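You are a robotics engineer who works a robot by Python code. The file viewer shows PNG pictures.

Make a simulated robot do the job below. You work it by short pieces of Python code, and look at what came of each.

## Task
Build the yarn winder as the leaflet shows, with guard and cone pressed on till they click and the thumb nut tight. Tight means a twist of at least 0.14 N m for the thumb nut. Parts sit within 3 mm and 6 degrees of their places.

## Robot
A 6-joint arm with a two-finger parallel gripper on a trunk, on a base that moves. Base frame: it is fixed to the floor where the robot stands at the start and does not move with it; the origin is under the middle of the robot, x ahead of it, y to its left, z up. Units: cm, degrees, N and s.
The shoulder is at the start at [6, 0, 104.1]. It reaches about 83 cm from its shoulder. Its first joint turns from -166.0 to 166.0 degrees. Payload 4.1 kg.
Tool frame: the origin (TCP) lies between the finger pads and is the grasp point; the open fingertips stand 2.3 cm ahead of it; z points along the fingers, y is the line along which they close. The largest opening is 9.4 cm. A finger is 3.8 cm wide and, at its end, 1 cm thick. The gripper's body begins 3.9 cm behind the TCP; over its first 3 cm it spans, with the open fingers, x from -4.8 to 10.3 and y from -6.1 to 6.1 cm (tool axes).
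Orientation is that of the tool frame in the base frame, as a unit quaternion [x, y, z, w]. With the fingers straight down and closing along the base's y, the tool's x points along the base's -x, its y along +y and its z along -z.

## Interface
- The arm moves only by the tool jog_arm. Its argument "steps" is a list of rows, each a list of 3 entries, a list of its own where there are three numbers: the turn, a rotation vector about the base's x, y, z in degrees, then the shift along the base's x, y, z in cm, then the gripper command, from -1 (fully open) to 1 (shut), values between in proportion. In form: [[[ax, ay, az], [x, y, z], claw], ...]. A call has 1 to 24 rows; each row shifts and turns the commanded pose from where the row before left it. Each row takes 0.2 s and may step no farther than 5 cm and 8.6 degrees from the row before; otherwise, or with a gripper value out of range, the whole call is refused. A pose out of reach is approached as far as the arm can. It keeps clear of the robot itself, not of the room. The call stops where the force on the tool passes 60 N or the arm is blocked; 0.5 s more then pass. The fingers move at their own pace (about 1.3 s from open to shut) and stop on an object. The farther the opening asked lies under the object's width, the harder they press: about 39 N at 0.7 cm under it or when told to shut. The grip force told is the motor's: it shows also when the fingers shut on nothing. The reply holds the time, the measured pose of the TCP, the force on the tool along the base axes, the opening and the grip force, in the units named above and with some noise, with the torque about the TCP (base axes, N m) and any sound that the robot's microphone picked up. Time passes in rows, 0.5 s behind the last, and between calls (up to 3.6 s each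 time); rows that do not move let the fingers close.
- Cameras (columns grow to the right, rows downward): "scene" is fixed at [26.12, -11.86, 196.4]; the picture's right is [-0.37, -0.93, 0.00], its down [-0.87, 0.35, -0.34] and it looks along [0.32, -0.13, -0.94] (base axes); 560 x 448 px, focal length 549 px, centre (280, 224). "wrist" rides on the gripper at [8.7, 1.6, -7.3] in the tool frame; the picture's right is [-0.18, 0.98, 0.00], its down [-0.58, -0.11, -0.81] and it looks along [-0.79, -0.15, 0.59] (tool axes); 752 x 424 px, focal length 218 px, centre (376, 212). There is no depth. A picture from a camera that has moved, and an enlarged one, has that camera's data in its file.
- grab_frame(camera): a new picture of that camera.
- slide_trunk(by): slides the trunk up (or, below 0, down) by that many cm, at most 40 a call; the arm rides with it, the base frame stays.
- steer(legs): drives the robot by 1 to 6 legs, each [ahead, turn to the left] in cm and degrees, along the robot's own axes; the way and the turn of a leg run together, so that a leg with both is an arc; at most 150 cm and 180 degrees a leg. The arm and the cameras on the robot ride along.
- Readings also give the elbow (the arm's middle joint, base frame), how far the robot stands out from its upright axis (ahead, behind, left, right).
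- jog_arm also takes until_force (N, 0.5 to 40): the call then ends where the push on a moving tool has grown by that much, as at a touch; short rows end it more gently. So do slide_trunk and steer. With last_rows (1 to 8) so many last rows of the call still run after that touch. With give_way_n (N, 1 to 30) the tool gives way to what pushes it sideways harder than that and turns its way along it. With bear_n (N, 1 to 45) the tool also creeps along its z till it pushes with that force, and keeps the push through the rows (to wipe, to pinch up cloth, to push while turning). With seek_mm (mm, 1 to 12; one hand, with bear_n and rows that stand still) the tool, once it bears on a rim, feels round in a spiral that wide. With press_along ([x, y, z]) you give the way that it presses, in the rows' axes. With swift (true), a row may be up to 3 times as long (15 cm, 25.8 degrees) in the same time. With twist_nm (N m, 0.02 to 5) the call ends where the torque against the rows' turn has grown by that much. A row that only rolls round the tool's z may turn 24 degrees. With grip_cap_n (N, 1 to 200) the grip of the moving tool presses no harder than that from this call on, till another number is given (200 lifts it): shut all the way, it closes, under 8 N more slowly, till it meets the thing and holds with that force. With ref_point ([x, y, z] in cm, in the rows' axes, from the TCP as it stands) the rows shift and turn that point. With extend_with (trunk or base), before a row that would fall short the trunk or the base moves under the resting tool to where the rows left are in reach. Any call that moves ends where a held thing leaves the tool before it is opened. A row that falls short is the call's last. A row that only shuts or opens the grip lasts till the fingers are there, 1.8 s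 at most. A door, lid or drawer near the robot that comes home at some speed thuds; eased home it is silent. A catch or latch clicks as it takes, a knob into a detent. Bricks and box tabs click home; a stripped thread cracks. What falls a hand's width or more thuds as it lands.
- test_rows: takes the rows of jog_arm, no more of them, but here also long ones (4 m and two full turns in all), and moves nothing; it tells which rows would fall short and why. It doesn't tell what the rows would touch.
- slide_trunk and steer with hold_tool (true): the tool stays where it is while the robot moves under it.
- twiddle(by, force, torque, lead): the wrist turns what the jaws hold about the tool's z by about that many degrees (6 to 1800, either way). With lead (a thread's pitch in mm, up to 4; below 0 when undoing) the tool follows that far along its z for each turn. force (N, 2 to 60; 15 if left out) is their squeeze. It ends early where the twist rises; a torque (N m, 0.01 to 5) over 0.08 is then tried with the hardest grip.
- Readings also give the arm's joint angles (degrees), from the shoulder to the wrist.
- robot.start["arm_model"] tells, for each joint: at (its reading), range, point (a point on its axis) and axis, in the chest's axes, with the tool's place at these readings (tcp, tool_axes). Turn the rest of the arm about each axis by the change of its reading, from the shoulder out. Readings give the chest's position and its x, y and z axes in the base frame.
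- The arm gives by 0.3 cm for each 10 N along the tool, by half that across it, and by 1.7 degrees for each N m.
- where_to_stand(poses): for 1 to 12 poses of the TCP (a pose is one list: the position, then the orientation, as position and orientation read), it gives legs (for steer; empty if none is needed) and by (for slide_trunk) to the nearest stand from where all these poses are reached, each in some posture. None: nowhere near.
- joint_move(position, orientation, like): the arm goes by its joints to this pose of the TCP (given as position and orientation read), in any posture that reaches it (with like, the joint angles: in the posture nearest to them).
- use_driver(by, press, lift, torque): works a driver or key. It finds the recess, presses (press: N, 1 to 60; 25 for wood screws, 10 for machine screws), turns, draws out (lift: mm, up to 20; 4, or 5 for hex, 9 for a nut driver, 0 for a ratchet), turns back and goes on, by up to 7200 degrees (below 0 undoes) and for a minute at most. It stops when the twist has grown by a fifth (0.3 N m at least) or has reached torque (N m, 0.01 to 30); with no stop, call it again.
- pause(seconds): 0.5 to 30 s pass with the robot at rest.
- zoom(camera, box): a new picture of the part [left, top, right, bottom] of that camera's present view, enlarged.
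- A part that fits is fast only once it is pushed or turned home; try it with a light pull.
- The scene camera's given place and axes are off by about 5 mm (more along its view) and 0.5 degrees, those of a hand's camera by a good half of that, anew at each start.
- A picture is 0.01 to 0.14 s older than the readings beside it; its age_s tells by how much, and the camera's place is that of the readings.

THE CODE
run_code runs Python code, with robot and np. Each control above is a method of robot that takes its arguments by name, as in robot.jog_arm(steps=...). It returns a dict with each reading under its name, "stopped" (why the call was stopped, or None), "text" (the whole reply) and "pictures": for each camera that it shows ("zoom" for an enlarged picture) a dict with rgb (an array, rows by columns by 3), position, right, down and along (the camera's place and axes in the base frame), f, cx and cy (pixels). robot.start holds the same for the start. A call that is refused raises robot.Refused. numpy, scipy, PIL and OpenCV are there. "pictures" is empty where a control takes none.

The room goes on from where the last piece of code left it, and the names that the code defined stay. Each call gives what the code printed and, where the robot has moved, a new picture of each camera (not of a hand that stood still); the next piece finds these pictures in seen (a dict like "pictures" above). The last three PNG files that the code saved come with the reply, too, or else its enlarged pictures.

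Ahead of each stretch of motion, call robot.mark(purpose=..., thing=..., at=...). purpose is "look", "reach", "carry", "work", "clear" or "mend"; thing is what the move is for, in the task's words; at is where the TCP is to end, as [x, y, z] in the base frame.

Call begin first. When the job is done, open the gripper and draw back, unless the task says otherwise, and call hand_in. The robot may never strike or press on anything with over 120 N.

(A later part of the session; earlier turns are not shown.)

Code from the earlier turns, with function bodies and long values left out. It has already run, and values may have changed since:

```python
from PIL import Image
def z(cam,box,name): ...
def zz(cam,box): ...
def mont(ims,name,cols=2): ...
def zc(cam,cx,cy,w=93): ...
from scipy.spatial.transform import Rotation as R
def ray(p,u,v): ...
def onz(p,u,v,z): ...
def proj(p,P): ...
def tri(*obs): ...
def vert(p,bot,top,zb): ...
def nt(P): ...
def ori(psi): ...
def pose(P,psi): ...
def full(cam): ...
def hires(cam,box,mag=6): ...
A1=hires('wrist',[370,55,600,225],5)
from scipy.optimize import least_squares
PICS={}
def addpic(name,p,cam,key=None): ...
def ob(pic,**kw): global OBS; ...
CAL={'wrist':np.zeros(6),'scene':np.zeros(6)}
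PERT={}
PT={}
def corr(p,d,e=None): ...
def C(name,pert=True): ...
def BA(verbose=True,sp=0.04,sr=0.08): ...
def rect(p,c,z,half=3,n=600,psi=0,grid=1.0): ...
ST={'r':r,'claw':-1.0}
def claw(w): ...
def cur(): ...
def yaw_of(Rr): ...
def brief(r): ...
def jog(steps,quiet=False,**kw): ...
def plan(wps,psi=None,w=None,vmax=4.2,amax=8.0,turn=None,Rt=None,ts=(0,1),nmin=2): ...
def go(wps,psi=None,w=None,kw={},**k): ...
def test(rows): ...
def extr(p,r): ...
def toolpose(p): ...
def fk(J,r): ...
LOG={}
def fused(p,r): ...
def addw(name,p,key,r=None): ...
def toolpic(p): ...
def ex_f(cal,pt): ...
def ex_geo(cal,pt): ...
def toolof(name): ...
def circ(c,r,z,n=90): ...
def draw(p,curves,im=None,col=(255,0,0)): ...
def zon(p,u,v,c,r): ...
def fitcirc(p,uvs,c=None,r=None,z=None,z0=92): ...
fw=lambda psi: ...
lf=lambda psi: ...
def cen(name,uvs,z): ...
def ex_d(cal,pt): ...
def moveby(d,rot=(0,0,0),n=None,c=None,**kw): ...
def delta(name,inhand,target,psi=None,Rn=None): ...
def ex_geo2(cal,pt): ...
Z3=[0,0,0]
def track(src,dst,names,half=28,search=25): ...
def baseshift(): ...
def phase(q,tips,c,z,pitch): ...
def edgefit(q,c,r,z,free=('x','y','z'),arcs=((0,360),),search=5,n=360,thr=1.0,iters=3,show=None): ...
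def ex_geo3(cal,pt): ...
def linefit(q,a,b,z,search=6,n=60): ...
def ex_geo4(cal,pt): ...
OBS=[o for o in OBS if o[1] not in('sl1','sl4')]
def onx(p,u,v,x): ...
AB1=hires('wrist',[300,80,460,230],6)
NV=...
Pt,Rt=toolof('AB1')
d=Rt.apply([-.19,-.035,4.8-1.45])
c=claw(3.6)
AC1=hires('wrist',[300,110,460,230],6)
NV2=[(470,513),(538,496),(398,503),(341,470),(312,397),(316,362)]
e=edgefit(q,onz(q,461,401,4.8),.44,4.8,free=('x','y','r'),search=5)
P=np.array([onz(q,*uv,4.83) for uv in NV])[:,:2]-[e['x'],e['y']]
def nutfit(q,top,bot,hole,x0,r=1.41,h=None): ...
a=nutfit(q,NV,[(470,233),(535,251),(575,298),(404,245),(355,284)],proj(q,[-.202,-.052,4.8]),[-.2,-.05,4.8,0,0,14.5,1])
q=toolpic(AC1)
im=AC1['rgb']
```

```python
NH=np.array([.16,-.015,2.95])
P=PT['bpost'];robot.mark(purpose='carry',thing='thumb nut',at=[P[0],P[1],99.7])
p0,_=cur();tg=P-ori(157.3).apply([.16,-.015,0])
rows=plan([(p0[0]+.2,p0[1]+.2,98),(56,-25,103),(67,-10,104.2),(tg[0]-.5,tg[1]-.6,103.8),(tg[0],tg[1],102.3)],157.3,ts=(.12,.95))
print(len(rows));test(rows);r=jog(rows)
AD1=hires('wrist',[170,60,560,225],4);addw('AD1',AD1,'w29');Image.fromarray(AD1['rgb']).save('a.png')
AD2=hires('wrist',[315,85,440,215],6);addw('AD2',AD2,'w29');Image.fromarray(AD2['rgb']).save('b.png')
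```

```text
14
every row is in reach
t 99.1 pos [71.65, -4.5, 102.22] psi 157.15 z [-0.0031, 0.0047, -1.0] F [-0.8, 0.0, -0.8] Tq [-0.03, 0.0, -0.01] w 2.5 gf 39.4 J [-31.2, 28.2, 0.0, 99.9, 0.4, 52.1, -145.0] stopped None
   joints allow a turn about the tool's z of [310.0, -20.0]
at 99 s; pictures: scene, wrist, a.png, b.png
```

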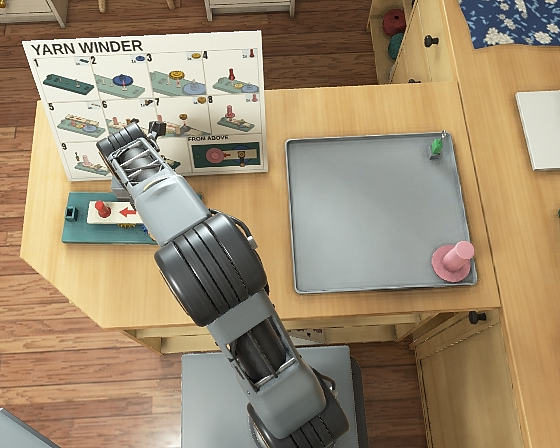

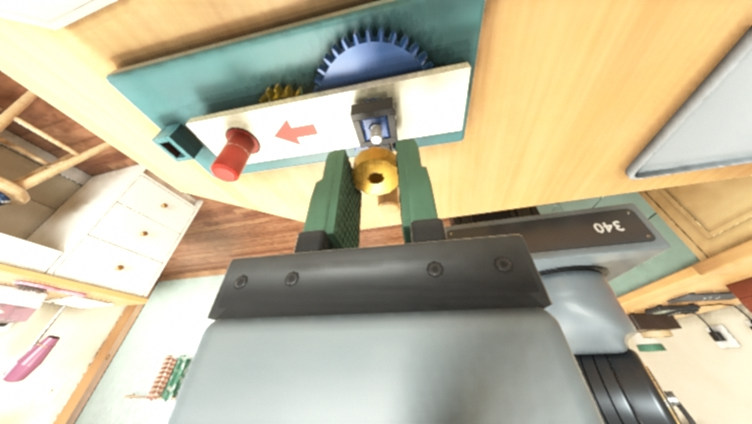

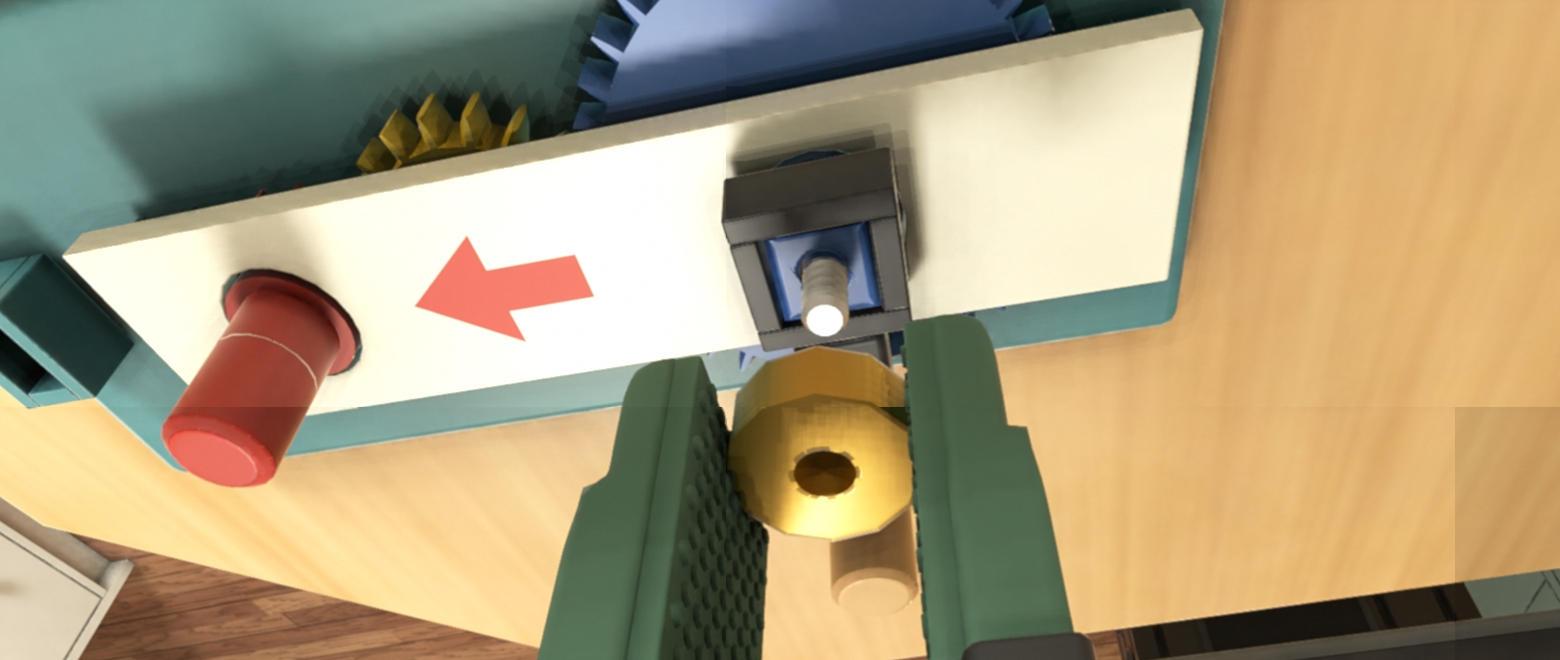

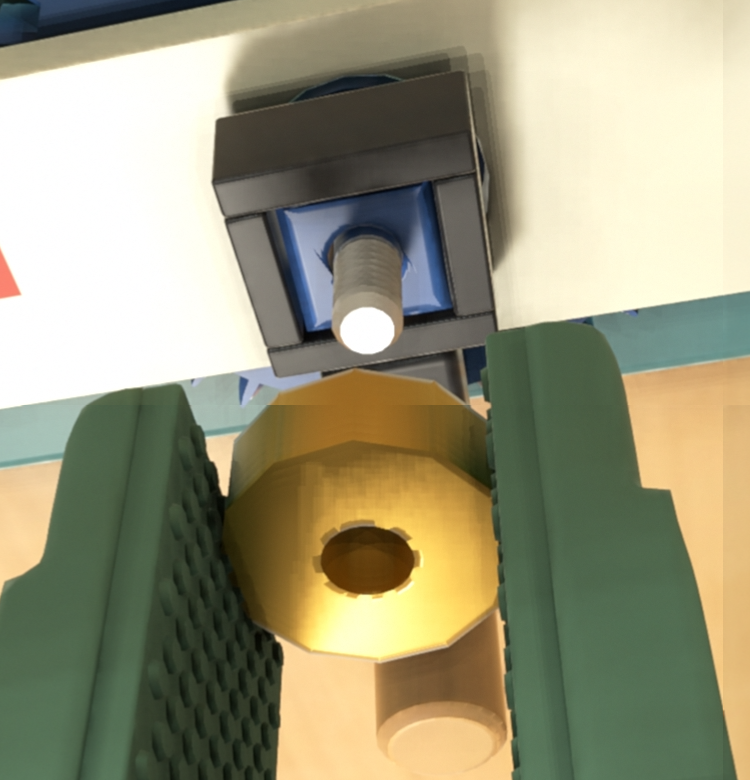

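```python
ob('AD2',bpost=(367.5,330));ob('AD1',bG1=(1168,279),bG2=(1203,29),bG3=(63,254),bat=(414,305),bar=(525,342),bal=(467,235),btr=(594,296),btl=(576,254),bred=(214,458))
ob('AC1',nut=proj(toolpic(AC1),[.244,-.001,1.45])) if False else None
BA(sp=.07,sr=.1,verbose=['bpost','bG1','bG2','bG3','bG4','bred'])
Pt,Rt=toolof('AD1');print('tcp',Pt,yaw_of(Rt),Rt.apply([0,0,1]).round(4).tolist(),'post in tool',Rt.inv().apply(PT['bpost']-Pt))
q=toolpic(AD2);e=edgefit(q,(.16,-.015),.44,1.53,free=('x','y','r'),search=5)
b=nutfit(q,[(379,663),(448,646),(307,653),(250,619),(226,512),(277,461),(359,441),(441,455)],[(356,368),(434,380),(279,391),(233,439)],proj(q,[e['x'],e['y'],1.53]),[.2,0,1.5,0,0,5.5,1],h=a[6])
q=toolpic(AB1);print(nutfit(q,NV,[(470,233),(535,251),(575,298),(404,245),(355,284)],proj(q,[-.202,-.052,4.8]),[-.2,-.05,4.8,0,0,14.5,1]))
Pt2,Rt2=toolof('AB1');print(Rt2.inv().apply(PT['nut']-Pt2))
```

```text
wrist [ 0.04 -0.12  0.09  0.07 -0.31 -0.08] +- [0.02 0.03 0.04 0.07 0.06 0.05]
scene [ 0.01  0.35  0.37  0.07 -0.02 -0.07] +- [0.22 0.26 0.09 0.13 0.11 0.04]
bpost [71.73 -4.49 96.93] +- [0.03 0.02 0.05] 10
bG1 [67.29 -9.42 94.32] +- [0.03 0.03 0.06] 4
bG2 [ 71.29 -11.14  94.29] +- [0.03 0.03 0.06] 4
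bG3 [79.32  7.83 94.29] +- [0.05 0.05 0.06] 2
bG4 [75.24  9.53 94.32] +- [0.05 0.04 0.06] 2
bred [76.03  5.69 98.09] +- [0.04 0.04 0.06] 3
tcp [ 71.73  -4.56 102.23] 157.13275311881353 [-0.0025, 0.0032, -1.0] post in tool [-0.   -0.06  5.29]
{'x': 0.166, 'y': -0.017, 'r': 0.436, 'z': 1.53} n 360 med 0.26
[0.12, -0.018, 1.559, 0.878, -0.768, 6.746, 1.0] 2.7
[-0.233, -0.05, 4.838, 0.505, -0.216, 14.342, 1.018] 2.6
[-0.23 -0.05  4.84  0.51 -0.22 14.34  1.02]
[-0.22 -0.04  4.83]
at 99 s; pictures: none, as the robot has not moved
```

```python
NH=np.array([.13,-.025,2.97])
d,rot=delta('AD1',NH,PT['bpost']+[0,0,.3]);print(d,rot)
c=ST['claw']
rows=[[rot*.8,[d[0],d[1],-.5],c],[Z3,[0,0,-.5],c],[Z3,[0,0,-.5],c],[Z3,[0,0,-.3],c],[Z3,[0,0,d[2]+1.8],c]]+[[Z3,[0,0,-.08],c]]*12
r=jog(rows,until_force=3.5)
AE1=hires('wrist',[170,60,560,235],4);addw('AE1',AE1,'w30');Image.fromarray(AE1['rgb']).save('a.png')
track('AD1','AE1',['bG1','bG2','bG3','bat','bar','bal','btr','btl','bred'])
BA(sp=.07,sr=.1,verbose=[])
Pt,Rt=toolof('AE1');print('tcp',Pt,yaw_of(Rt),Rt.apply([0,0,1]).round(4).tolist(),'post in tool',Rt.inv().apply(PT['bpost']-Pt))
```

```text
[-0.12  0.1  -2.02] [-0.18 -0.14 -0.  ]
t 101.9 pos [71.63, -4.49, 99.95] psi 157.16 z [0.0024, 0.0016, -1.0] F [1.0, 0.1, -0.2] Tq [-0.04, 0.0, 0.01] w 2.5 gf 38.9 J [-31.5, 30.1, 0.0, 101.5, 0.0, 48.2, -144.4] stopped stopped in row 11: the force on the tool changed by as much as was asked; the commanded pose now lies on the row's line, as far along as the tool got
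   joints allow a turn about the tool's z of [310.0, -20.0]
   stopped in row 11 the force on the tool changed by as much as was asked; the commanded pose now lies on the row's line, as far along as the tool got
bG1 [1197.4  347.2] shift 2 -1 score 0.92
bG2 [1246.2   83.8] shift 4 -4 score 0.92
bG3 [ 13.7 344. ] shift 25 24 score 0.81
bat [374.1 372.8] shift 0 0 score 1.00
bar [497.  411.5] shift 1 1 score 0.98
bal [429.  301.7] shift 0 0 score 1.00
btr [570.7 364.2] shift 1 0 score 1.00
btl [549.9 321.4] shift 1 0 score 1.00
bred [145.  549.5] shift -3 1 score 0.98
tcp [71.57 -4.51 99.98] 156.9286447836357 [0.0036, 0.0007, -1.0] post in tool [ 0.14 -0.08  3.05]
at 102 s; pictures: scene, wrist, a.png
```

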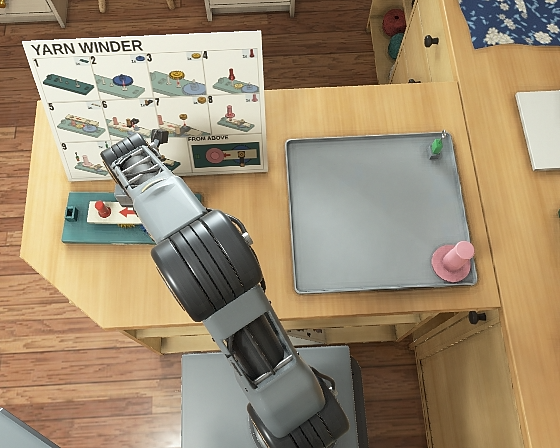

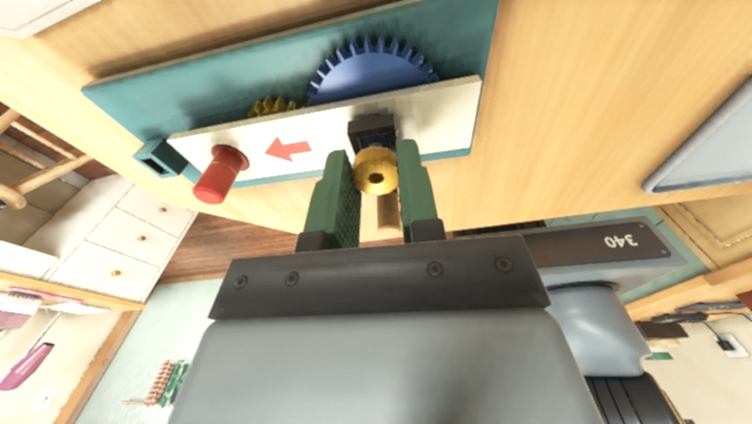

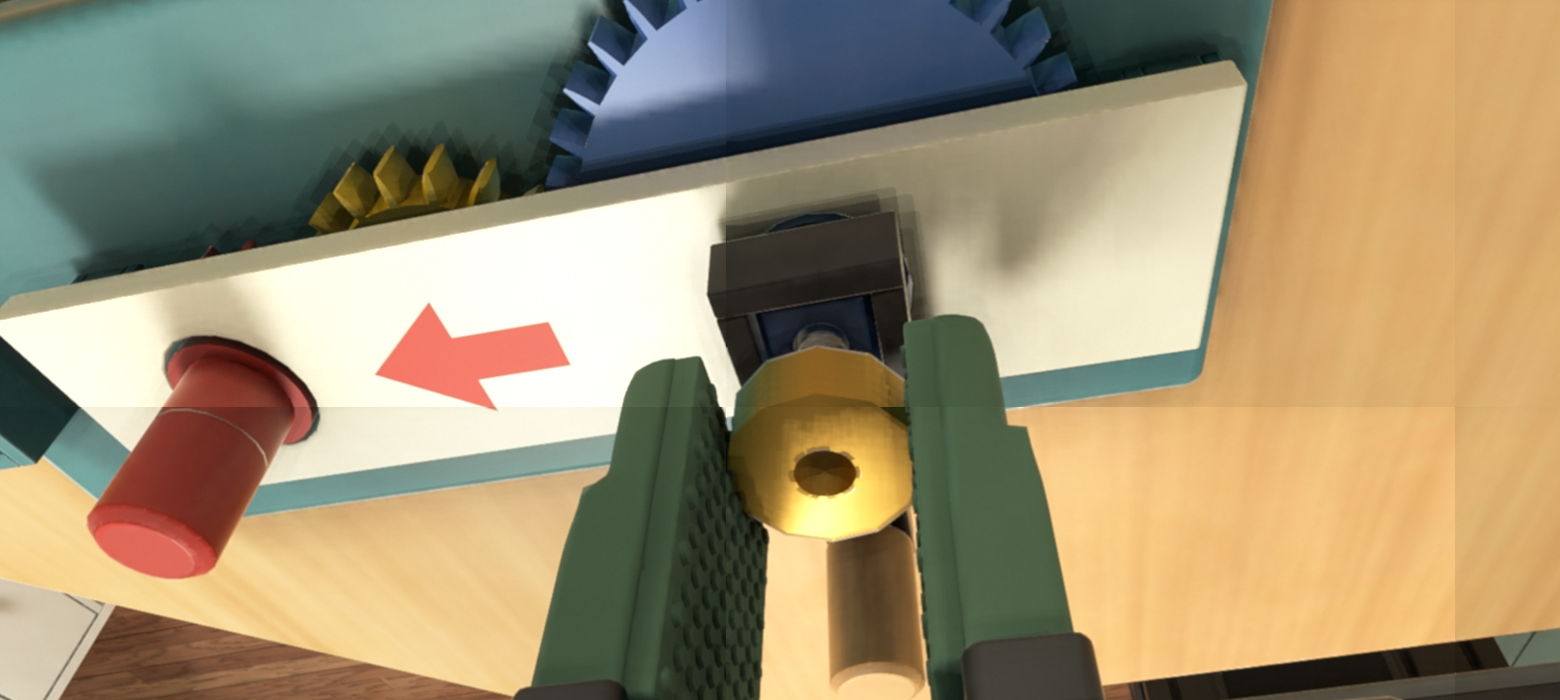

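```python
OBS=[o for o in OBS if not(o[0]=='AE1' and o[1]=='bG3')]
BA(sp=.07,sr=.1,verbose=[])
Pt,Rt=toolof('AE1');print('post in tool',Rt.inv().apply(PT['bpost']-Pt))
robot.mark(purpose='work',thing='thumb nut',at=[71.73,-4.49,98.7])
ref=Rt.apply([.13,-.04,0]);ref[2]=0
try:
    r=jog([[[0,0,-12],Z3,c]]+[[[0,0,-22],Z3,c]]*12+[[[0,0,-12],Z3,c]],bear_n=4,ref_point=ref.tolist(),twist_nm=0.12)
except robot.Refused as e: print(e)
```

```text
post in tool [ 0.16 -0.07  3.03]
t 105.3 pos [71.55, -4.58, 99.28] psi -130.97 z [0.001, 0.0026, -1.0] F [1.6, 3.0, 5.4] Tq [-0.03, -0.01, 0.07] w 2.5 gf 39.1 J [-31.3, 31.0, 0.0, 101.5, 0.1, 47.5, 143.3] stopped None
   joints allow a turn about the tool's z of [30.0, -310.0]
at 105 s; pictures: scene, wrist
```

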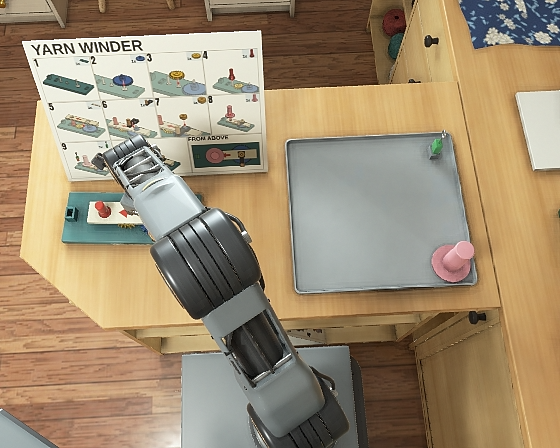

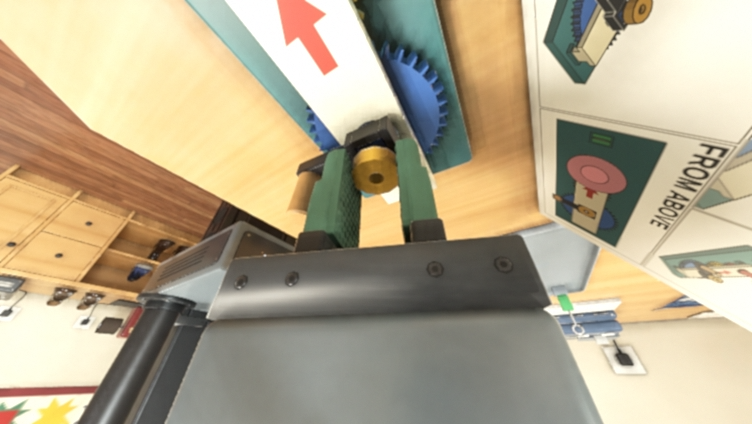

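```python
AF1=hires('wrist',[260,0,480,225],5);addw('AF1',AF1,'w31');Image.fromarray(AF1['rgb']).save('a.png')
q=C('AF1');print({k:proj(q,PT[k]) for k in('bat','bar','bal','btr','btl','bG1','bG2')})
baseshift()
```

```text
{'bat': array([  68.84, -119.08]), 'bar': array([136.55, 225.02]), 'bal': array([343.14,  58.78]), 'btr': array([328.06, 371.21]), 'btl': array([402.37, 323.81]), 'bG1': array([ 650.65, 1017.8 ]), 'bG2': array([892.55, 937.68])}
base shift px (33 px/cm) [(0, 0, 1.0), (1, 0, 1.0), (2, -3, 0.65), (-306, -332, 0.53)]
at 105 s; pictures: a.png
```

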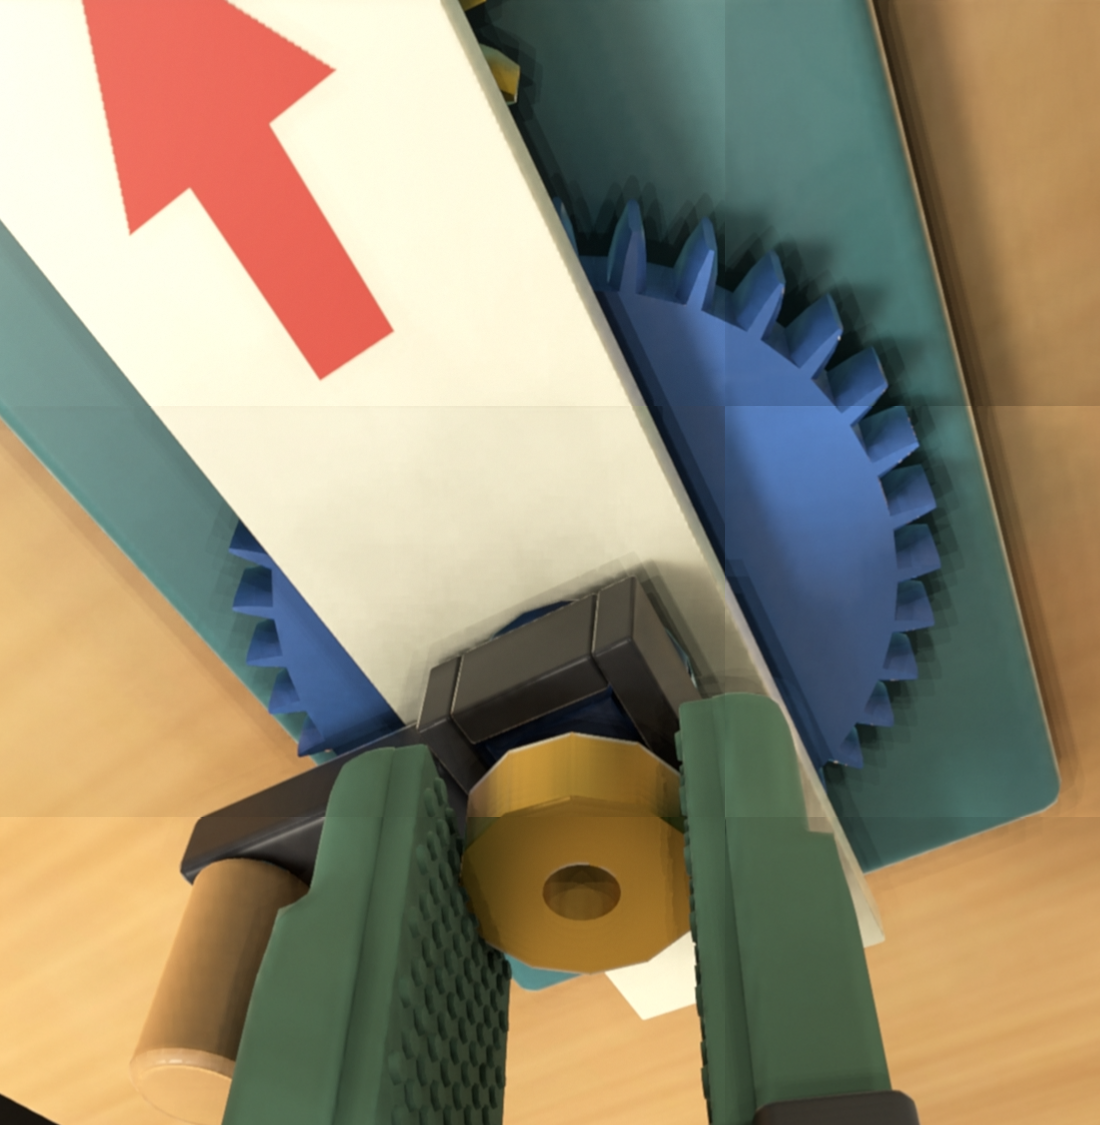

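```python
ob('AF1',bar=(130,236),bal=(336,69),btr=(320,380),btl=(395,331),bG1=(644,1019),bG2=(885,941))
BA(sp=.07,sr=.1,verbose=[])
Pt,Rt=toolof('AF1');print('tcp',Pt,yaw_of(Rt),Rt.apply([0,0,1]).round(4).tolist(),'post in tool',Rt.inv().apply(PT['bpost']-Pt))
q=toolpic(AF1);e=edgefit(q,(.14,-.015),.44,1.56,free=('x','y','r'),search=5)
e=edgefit(q,(0.15,0),4.175,6.35,search=14,thr=2,arcs=((30,115),(-110,-70)))
print(fk(ST['r']['joint angles'],ST['r'])-fk(LOG['w30']['joint angles'],LOG['w30']))
SX=hires('scene',[55,180,210,250],6);Image.fromarray(SX['rgb']).save('a.png')
```

```text
tcp [71.67 -4.59 99.31] -130.8783154587512 [0.0017, 0.0026, -1.0] post in tool [ 0.11 -0.02  2.37]
{'x': 0.126, 'y': -0.019, 'r': 0.434, 'z': 1.56} n 360 med 0.01
{'x': 0.166, 'y': 0.008, 'r': 4.175, 'z': 6.294} n 107 med 0.27
[ 0.02 -0.1  -0.72]
at 105 s; pictures: a.png
```

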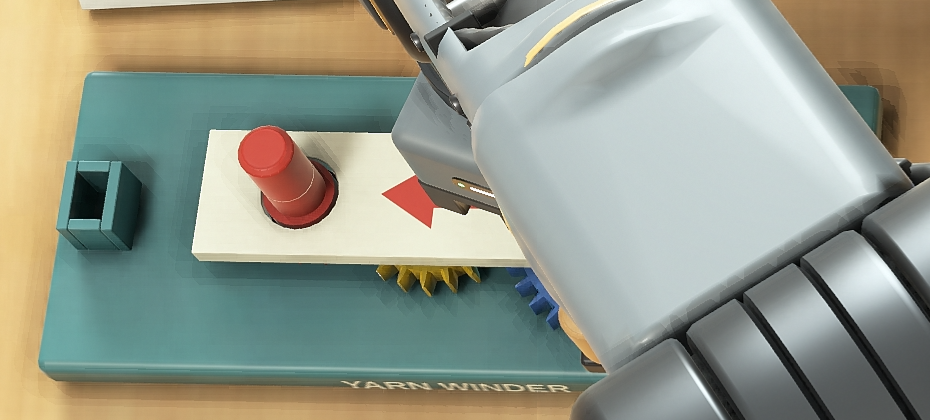

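```python
d=Rt.apply([.12,-.02,0])+np.array([.03,.05,.15]);print(d)
c=claw(3.5)
jog([[Z3,[.02,.04,.15],c],[Z3,Z3,c],[[0,0,8],d-[.02,.04,.15],c]]+[[[0,0,24],Z3,c]]*4+[[[0,0,12],Z3,c]])
def nutstate(name,key):
    p=hires('wrist',[260,40,500,225],5);addw(name,p,key);q=toolpic(p)
    return p,q
AG1,q=nutstate('AG1','w32');Image.fromarray(AG1['rgb']).save('a.png')
```

```text
[0.09 0.15 0.15]
t 107.2 pos [71.7, -4.48, 99.24] psi -14.59 z [0.002, -0.0003, -1.0] F [-0.5, 0.2, -0.2] Tq [-0.01, 0.02, -0.02] w 3.51 gf 0.0 J [-31.4, 31.1, 0.0, 101.4, -0.1, 47.4, 27.3] stopped None
   joints allow a turn about the tool's z of [140.0, -200.0]
at 107 s; pictures: scene, wrist, a.png
```

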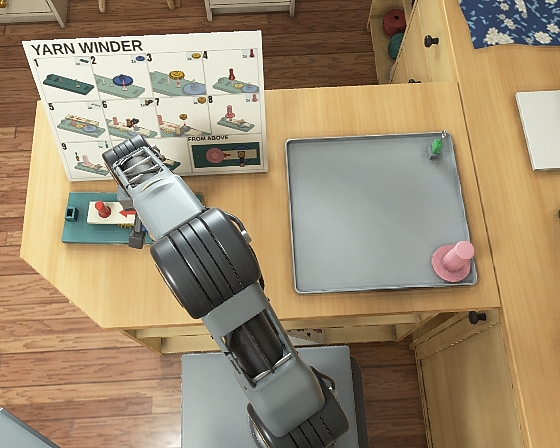

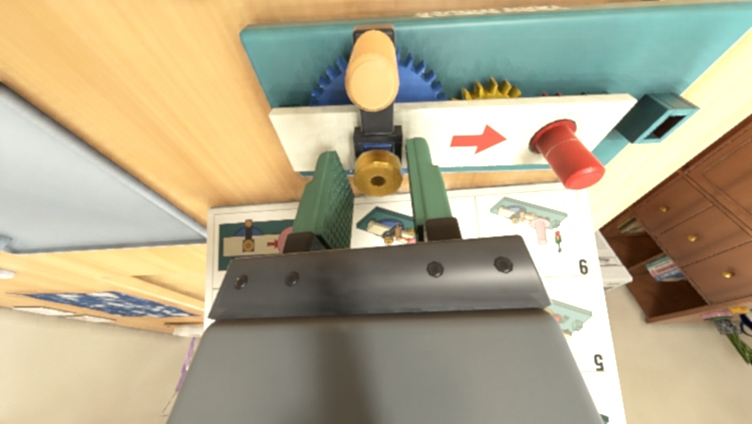

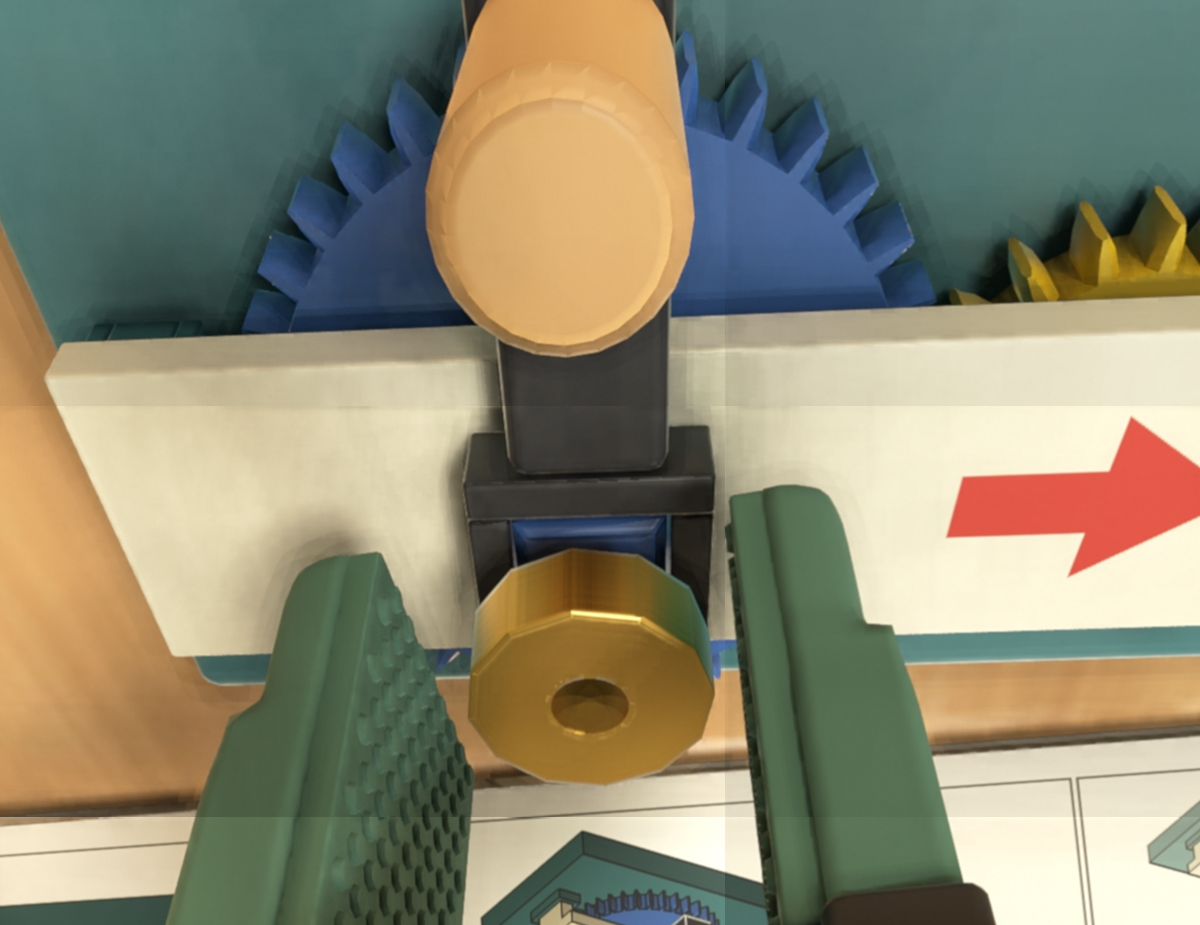

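```python
OBS=[o for o in OBS if o[0]!='AF1'];BA(sp=.07,sr=.1,verbose=[])
BM={k:PT[k].copy() for k in PT if k[0]=='b' and k!='blue' or k[:2] in('so','sl','sr') or k in('ypost','ywash','rpost','rwash')}
def basepose(name,**uv):
    """tool pose in the frame of the base model, from points seen in one picture"""
    p,cam,key=PICS[name];ks=list(uv)
    def f(e):
        q=corr(p,CAL['wrist'],e);return np.r_[np.concatenate([(proj(q,BM[k])-uv[k])/1.5 for k in ks]),e/[.3,.3,.08,.12,.12,.6]]
    s=least_squares(f,np.zeros(6),loss='soft_l1',f_scale=2);PERT[key]=s.x;print('resid px',(np.abs(s.fun[:-6]).max()*1.5).round(1),s.x)
    return toolof(name)
Pt,Rt=basepose('AG1',bG1=(47,378),bG2=(173,657),bar=(1131,416),bal=(1068,577),btr=(963,477),btl=(946,538))
pt=Rt.inv().apply(BM['bpost']-Pt);print('tcp',Pt,'post in tool',pt)
def nutz(name,pt,uv):
    q=toolpic(PICS[name][0]);o,d=ray(q,*uv);t=((pt[:2]-o[:2])@d[:2])/(d[:2]@d[:2]);X=o+t*d
    e=edgefit(q,X,.436,X[2],free=('x','y','r'),search=5);e2=edgefit(q,X,.436,X[2],free=('x','y','z'),search=5)
    o,d=ray(q,*proj(q,[e['x'],e['y'],e['z']]));t=((pt[:2]-o[:2])@d[:2])/(d[:2]@d[:2]);X=o+t*d
    print('nut top in tool',X,'above post tip %.2f'%(pt[2]-X[2]));return X
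X=nutz('AG1',pt,(590,706))
```

```text
resid px 1.9 [ 0.02 -0.05  0.02  0.02  0.03  0.23]
tcp [71.69 -4.54 99.21] post in tool [-0.03  0.05  2.28]
{'x': -0.047, 'y': 0.04, 'r': 0.435, 'z': 1.509} n 360 med 0.25
{'x': -0.075, 'y': 0.035, 'r': 0.436, 'z': 1.538} n 360 med 0.25
nut top in tool [-0.03  0.04  1.49] above post tip 0.78
at 107 s; pictures: none, as the robot has not moved
```

```python
r=robot.twiddle(by=360,force=15,lead=1.25);ST['r']=r;print(r['text'])
AH1=hires('wrist',[200,0,560,225],4);addw('AH1',AH1,'w33');Image.fromarray(AH1['rgb']).save('a.png')
q=C('AH1');print({k:proj(q,BM[k]) for k in('bat','bar','bal','btr','btl','bG1','bG2')})
```

```text
time: 134.0
position: [71.6, -4.4, 99.04]
orientation: [0.13, 0.992, -0.001, -0.001]
wrist_force: [-0.1, 0.9, 0.2]
mean force: [0.05, -0.37, 0.04]
wrist_torque: [-0.02, -0.02, -0.02]
grip_width: 4.24
grip_force: 0.0
joint angles: [-31.5, 31.5, 0.0, 101.0, 0.0, 47.6, 27.6]
elbow: [45.41, -10.35, 136.86]
trunk travel left (down, up): [-55.1, 3.9]
robot x, y, heading: [20.63, -12.76, -18.4]
stands out: [51.4, 25.5, 29.8, 26.8]
chest position: [20.43, -12.75, 112.1]
chest axes: [[0.9466, -0.3224, 0.0], [0.3224, 0.9466, -0.0001], [0.0, 0.0001, 1.0]]
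fingers rolled: 360.0
strokes: 4
{'bat': array([1232.51,  567.59]), 'bar': array([1143.65,  503.66]), 'bal': array([1093.57,  632.13]), 'btr': array([1008.27,  552.55]), 'btl': array([994.65, 600.94]), 'bG1': array([274.81, 480.42]), 'bG2': array([377.37, 696.87])}
at 134 s; pictures: scene, wrist, a.png
```

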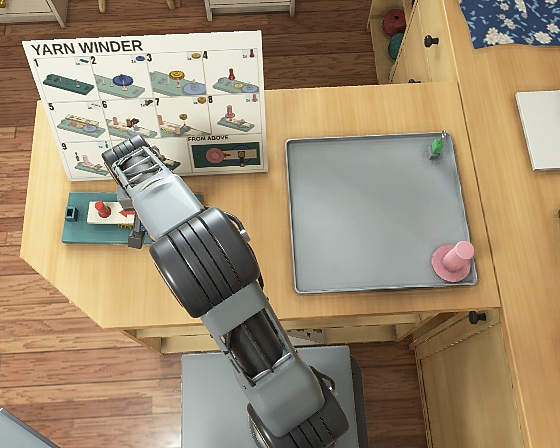

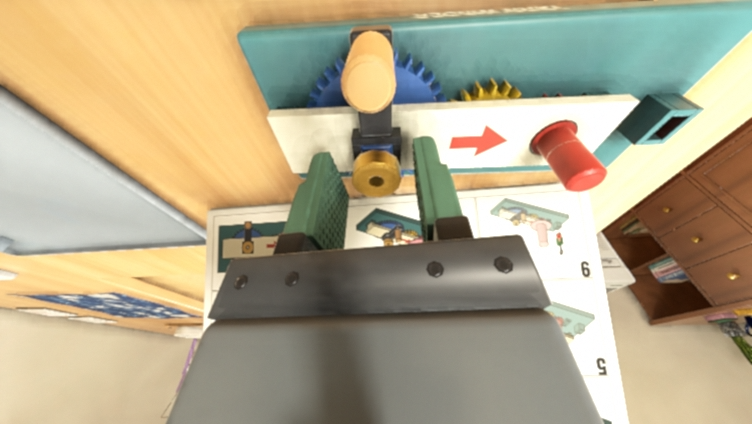

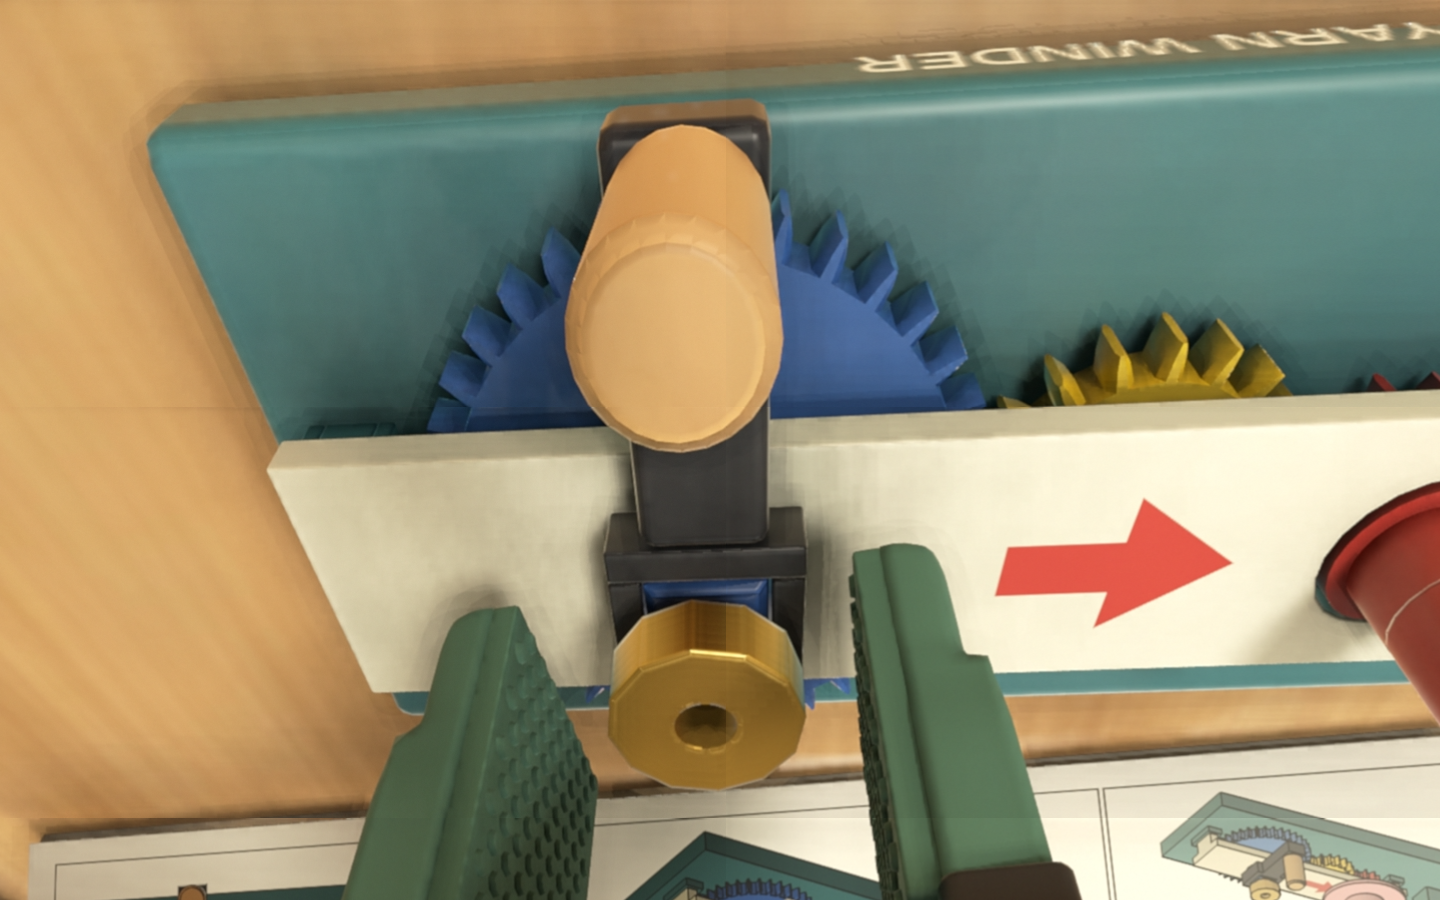

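```python
Pt,Rt=basepose('AH1',bG1=(267,471),bG2=(373,692),bar=(1144,497),bal=(1093,628),btr=(1008,547),btl=(994,596),bat=(1233,563))
pt=Rt.inv().apply(BM['bpost']-Pt);print('tcp',Pt,'post in tool',pt)
X=nutz('AH1',pt,(706,726))
```

```text
resid px 1.1 [ 0.12 -0.04 -0.01 -0.    0.01  0.17]
tcp [71.77 -4.45 99.02] post in tool [ 0.01 -0.04  2.09]
{'x': -0.018, 'y': -0.042, 'r': 0.433, 'z': 1.464} n 360 med 0.25
{'x': -0.07, 'y': -0.052, 'r': 0.436, 'z': 1.516} n 360 med 0.25
nut top in tool [ 0.01 -0.04  1.44] above post tip 0.65
at 134 s; pictures: none, as the robot has not moved
```

```python
r=robot.twiddle(by=1800,force=15,lead=1.25,torque=0.2);ST['r']=r;print(r['text'])
AI1=hires('wrist',[200,0,560,225],4);addw('AI1',AI1,'w34');Image.fromarray(AI1['rgb']).save('a.png')
q=C('AI1');print({k:proj(q,BM[k]) for k in('bat','bar','bal','btr','btl','bG1','bG2')})
```

```text
time: 202.1
position: [71.64, -4.3, 98.7]
orientation: [0.642, 0.767, 0.001, 0.001]
wrist_force: [-0.2, 0.6, -0.7]
mean force: [-0.42, 0.04, -0.17]
wrist_torque: [-0.04, 0.03, -0.03]
grip_width: 4.25
grip_force: 0.0
joint angles: [-31.5, 31.7, 0.0, 101.4, 0.0, 46.8, 92.6]
elbow: [45.41, -10.35, 136.86]
trunk travel left (down, up): [-55.1, 3.9]
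robot x, y, heading: [20.63, -12.76, -18.4]
stands out: [51.3, 25.5, 35.6, 26.8]
chest position: [20.43, -12.75, 112.1]
chest axes: [[0.9466, -0.3225, 0.0], [0.3225, 0.9466, -0.0001], [0.0, 0.0001, 1.0]]
fingers rolled: 984.0
strokes: 8
stopped: the twist at the wrist rose to the torque asked for
{'bat': array([1072.94, -108.54]), 'bar': array([853.61,  69.32]), 'bal': array([1045.61,  179.35]), 'btr': array([832.33, 285.55]), 'btl': array([897.63, 318.75]), 'bG1': array([500.87, 796.04]), 'bG2': array([695.7 , 843.52])}
at 202 s; pictures: scene, wrist, a.png
```

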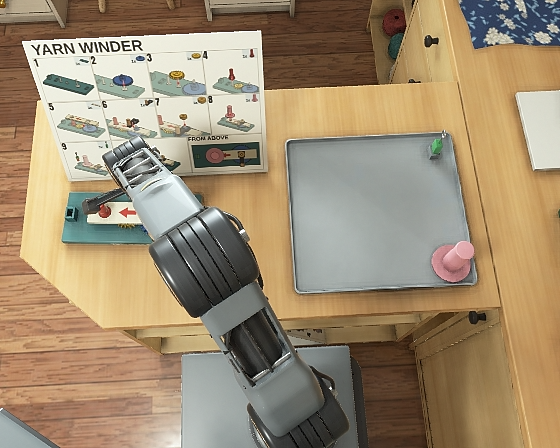

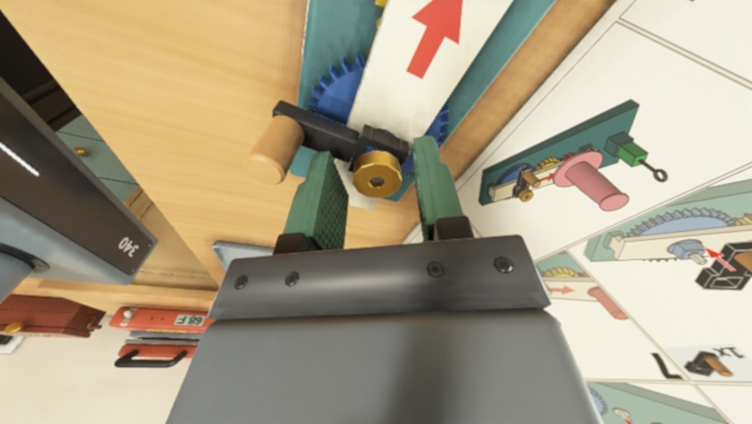

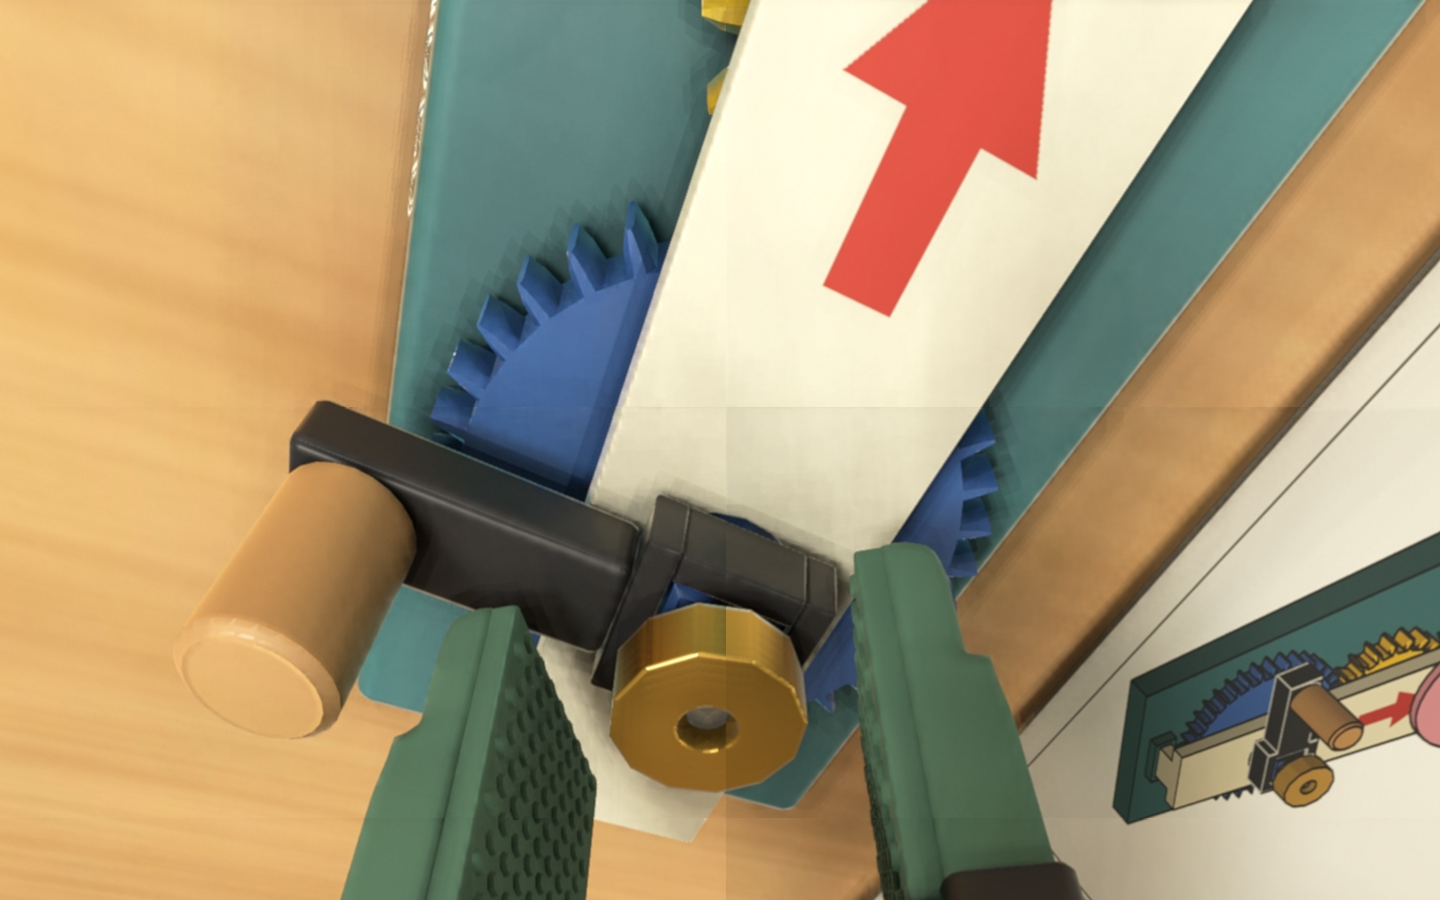

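```python
Pt,Rt=basepose('AI1',bG2=(693,842),bar=(843,69),bal=(1038,180),btr=(823,285),btl=(890,318))
pt=Rt.inv().apply(BM['bpost']-Pt);print('tcp',Pt,'post in tool',pt)
X=nutz('AI1',pt,(707,729))
AI2=hires('wrist',[320,110,440,210],6);Image.fromarray(AI2['rgb']).resize((1440,1200),Image.BICUBIC).save('a.png')
q=toolpic(AI1)
b=nutfit(q,[(720,792),(769,780),(800,753),(807,719),(788,685),(747,658),(696,652),(649,663),(619,690),(610,724),(629,761),(669,785)],[(698,603),(747,610),(786,636),(653,614),(622,643)],proj(q,X),[0,0,1.45,0,0,5,1],h=1.0)
```

```text
resid px 1.5 [ 0.11  0.01  0.01 -0.04  0.02 -0.11]
tcp [71.72 -4.38 98.75] post in tool [-0.11 -0.01  1.82]
{'x': -0.115, 'y': -0.035, 'r': 0.43, 'z': 1.514} n 360 med 0.25
{'x': -0.246, 'y': -0.06, 'r': 0.436, 'z': 1.643} n 360 med 0.25
nut top in tool [-0.11 -0.03  1.51] above post tip 0.31
[-0.214, -0.055, 1.662, -3.104, -0.773, 3.71, 1.0] 6.3
at 202 s; pictures: a.png
```

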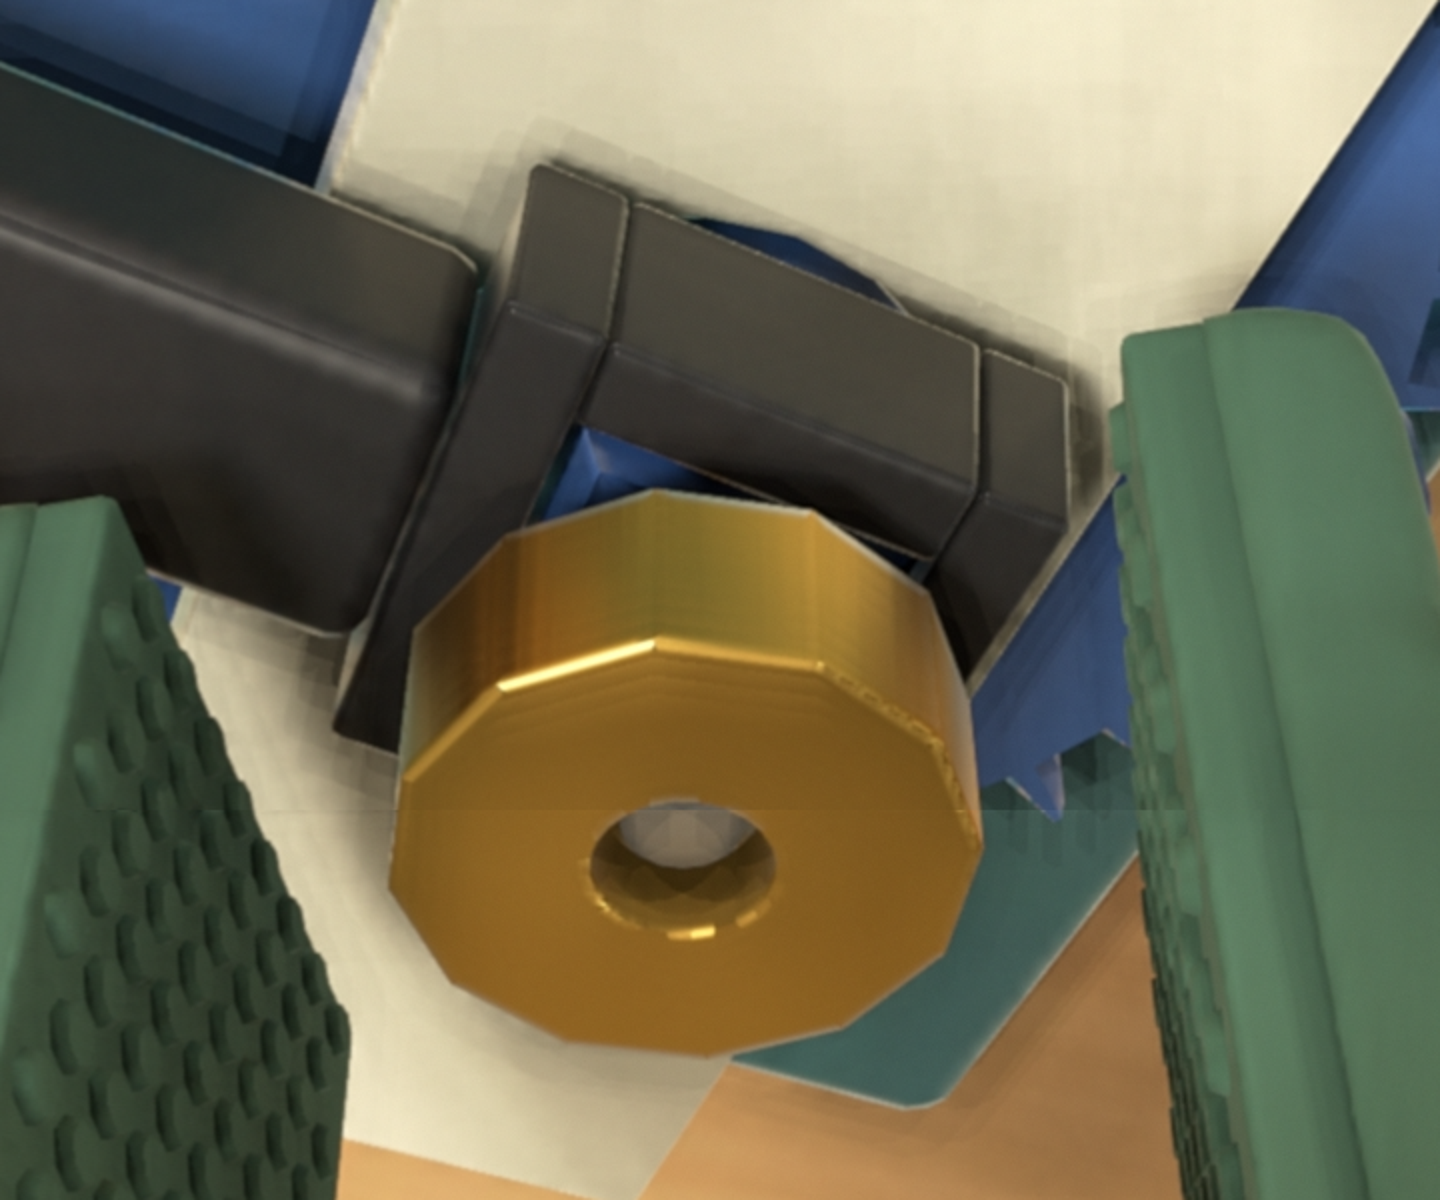

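```python
q=toolpic(AI2)
b=nutfit(q,[(353,529),(423,514),(473,476),(491,425),(469,369),(411,331),(328,321),(250,343),(202,390),(195,444),(226,492),(283,521)],[(328,245),(406,255),(466,297),(252,269),(207,314)],proj(q,X),[0,0,1.45,0,0,5,1],h=1.0)
cq=C('s_cone');cc=PT['cone'];print(cc)
print('flange',fitcirc(cq,[(146,228),(410,255),(290,376),(180,150),(250,118),(380,332),(200,340)],c=cc,z0=91))
print('shaft base',fitcirc(cq,[(215,240),(235,285),(285,305),(325,290)],c=cc,z0=91))
aq=C('A1');print('flange',fitcirc(aq,[(190,241),(83,335),(275,315),(120,268),(250,262),(110,395),(245,385)],c=cc,z0=91))
print('cap',fitcirc(aq,[(146,472),(248,466),(195,513),(160,503),(235,497)],c=cc,z0=99))
def radius_at(q,u,v,c):
    o,d=ray(q,u,v);t=((c[:2]-o[:2])@d[:2])/(d[:2]@d[:2]);X=o+t*d;return round(float(np.linalg.norm(X[:2]-c[:2])),2),round(float(X[2]),2)
print([radius_at(aq,*uv,cc) for uv in((135,350),(232,345),(141,410),(236,400),(148,450),(240,440))])
Image.fromarray(A1['rgb'][220:540,60:320]).resize((780,960),Image.BICUBIC).save('a.png')
```

```text
[-0.117, -0.031, 1.493, 0.29, 0.602, 5.582, 1.0] 3.6
[ 41.52 -54.68  99.56]
flange (array([ 41.52, -54.68]), np.float64(3.737564537862166), np.float64(91.07931185116344), 0.08857305160599926)
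shaft base (array([ 41.52, -54.68]), np.float64(1.7932416648013871), np.float64(91.15273771329224), 0.020232151762939132)
flange (array([ 41.52, -54.68]), np.float64(3.7833086254477015), np.float64(90.92188951322537), 0.0638226017080985)
cap (array([ 41.52, -54.68]), np.float64(1.7923605590565443), np.float64(99.61070608632151), 0.035858802224853825)
[(1.76, 91.54), (1.98, 92.6), (1.74, 95.51), (1.76, 96.04), (1.63, 97.95), (1.65, 98.37)]
at 202 s; pictures: a.png
```

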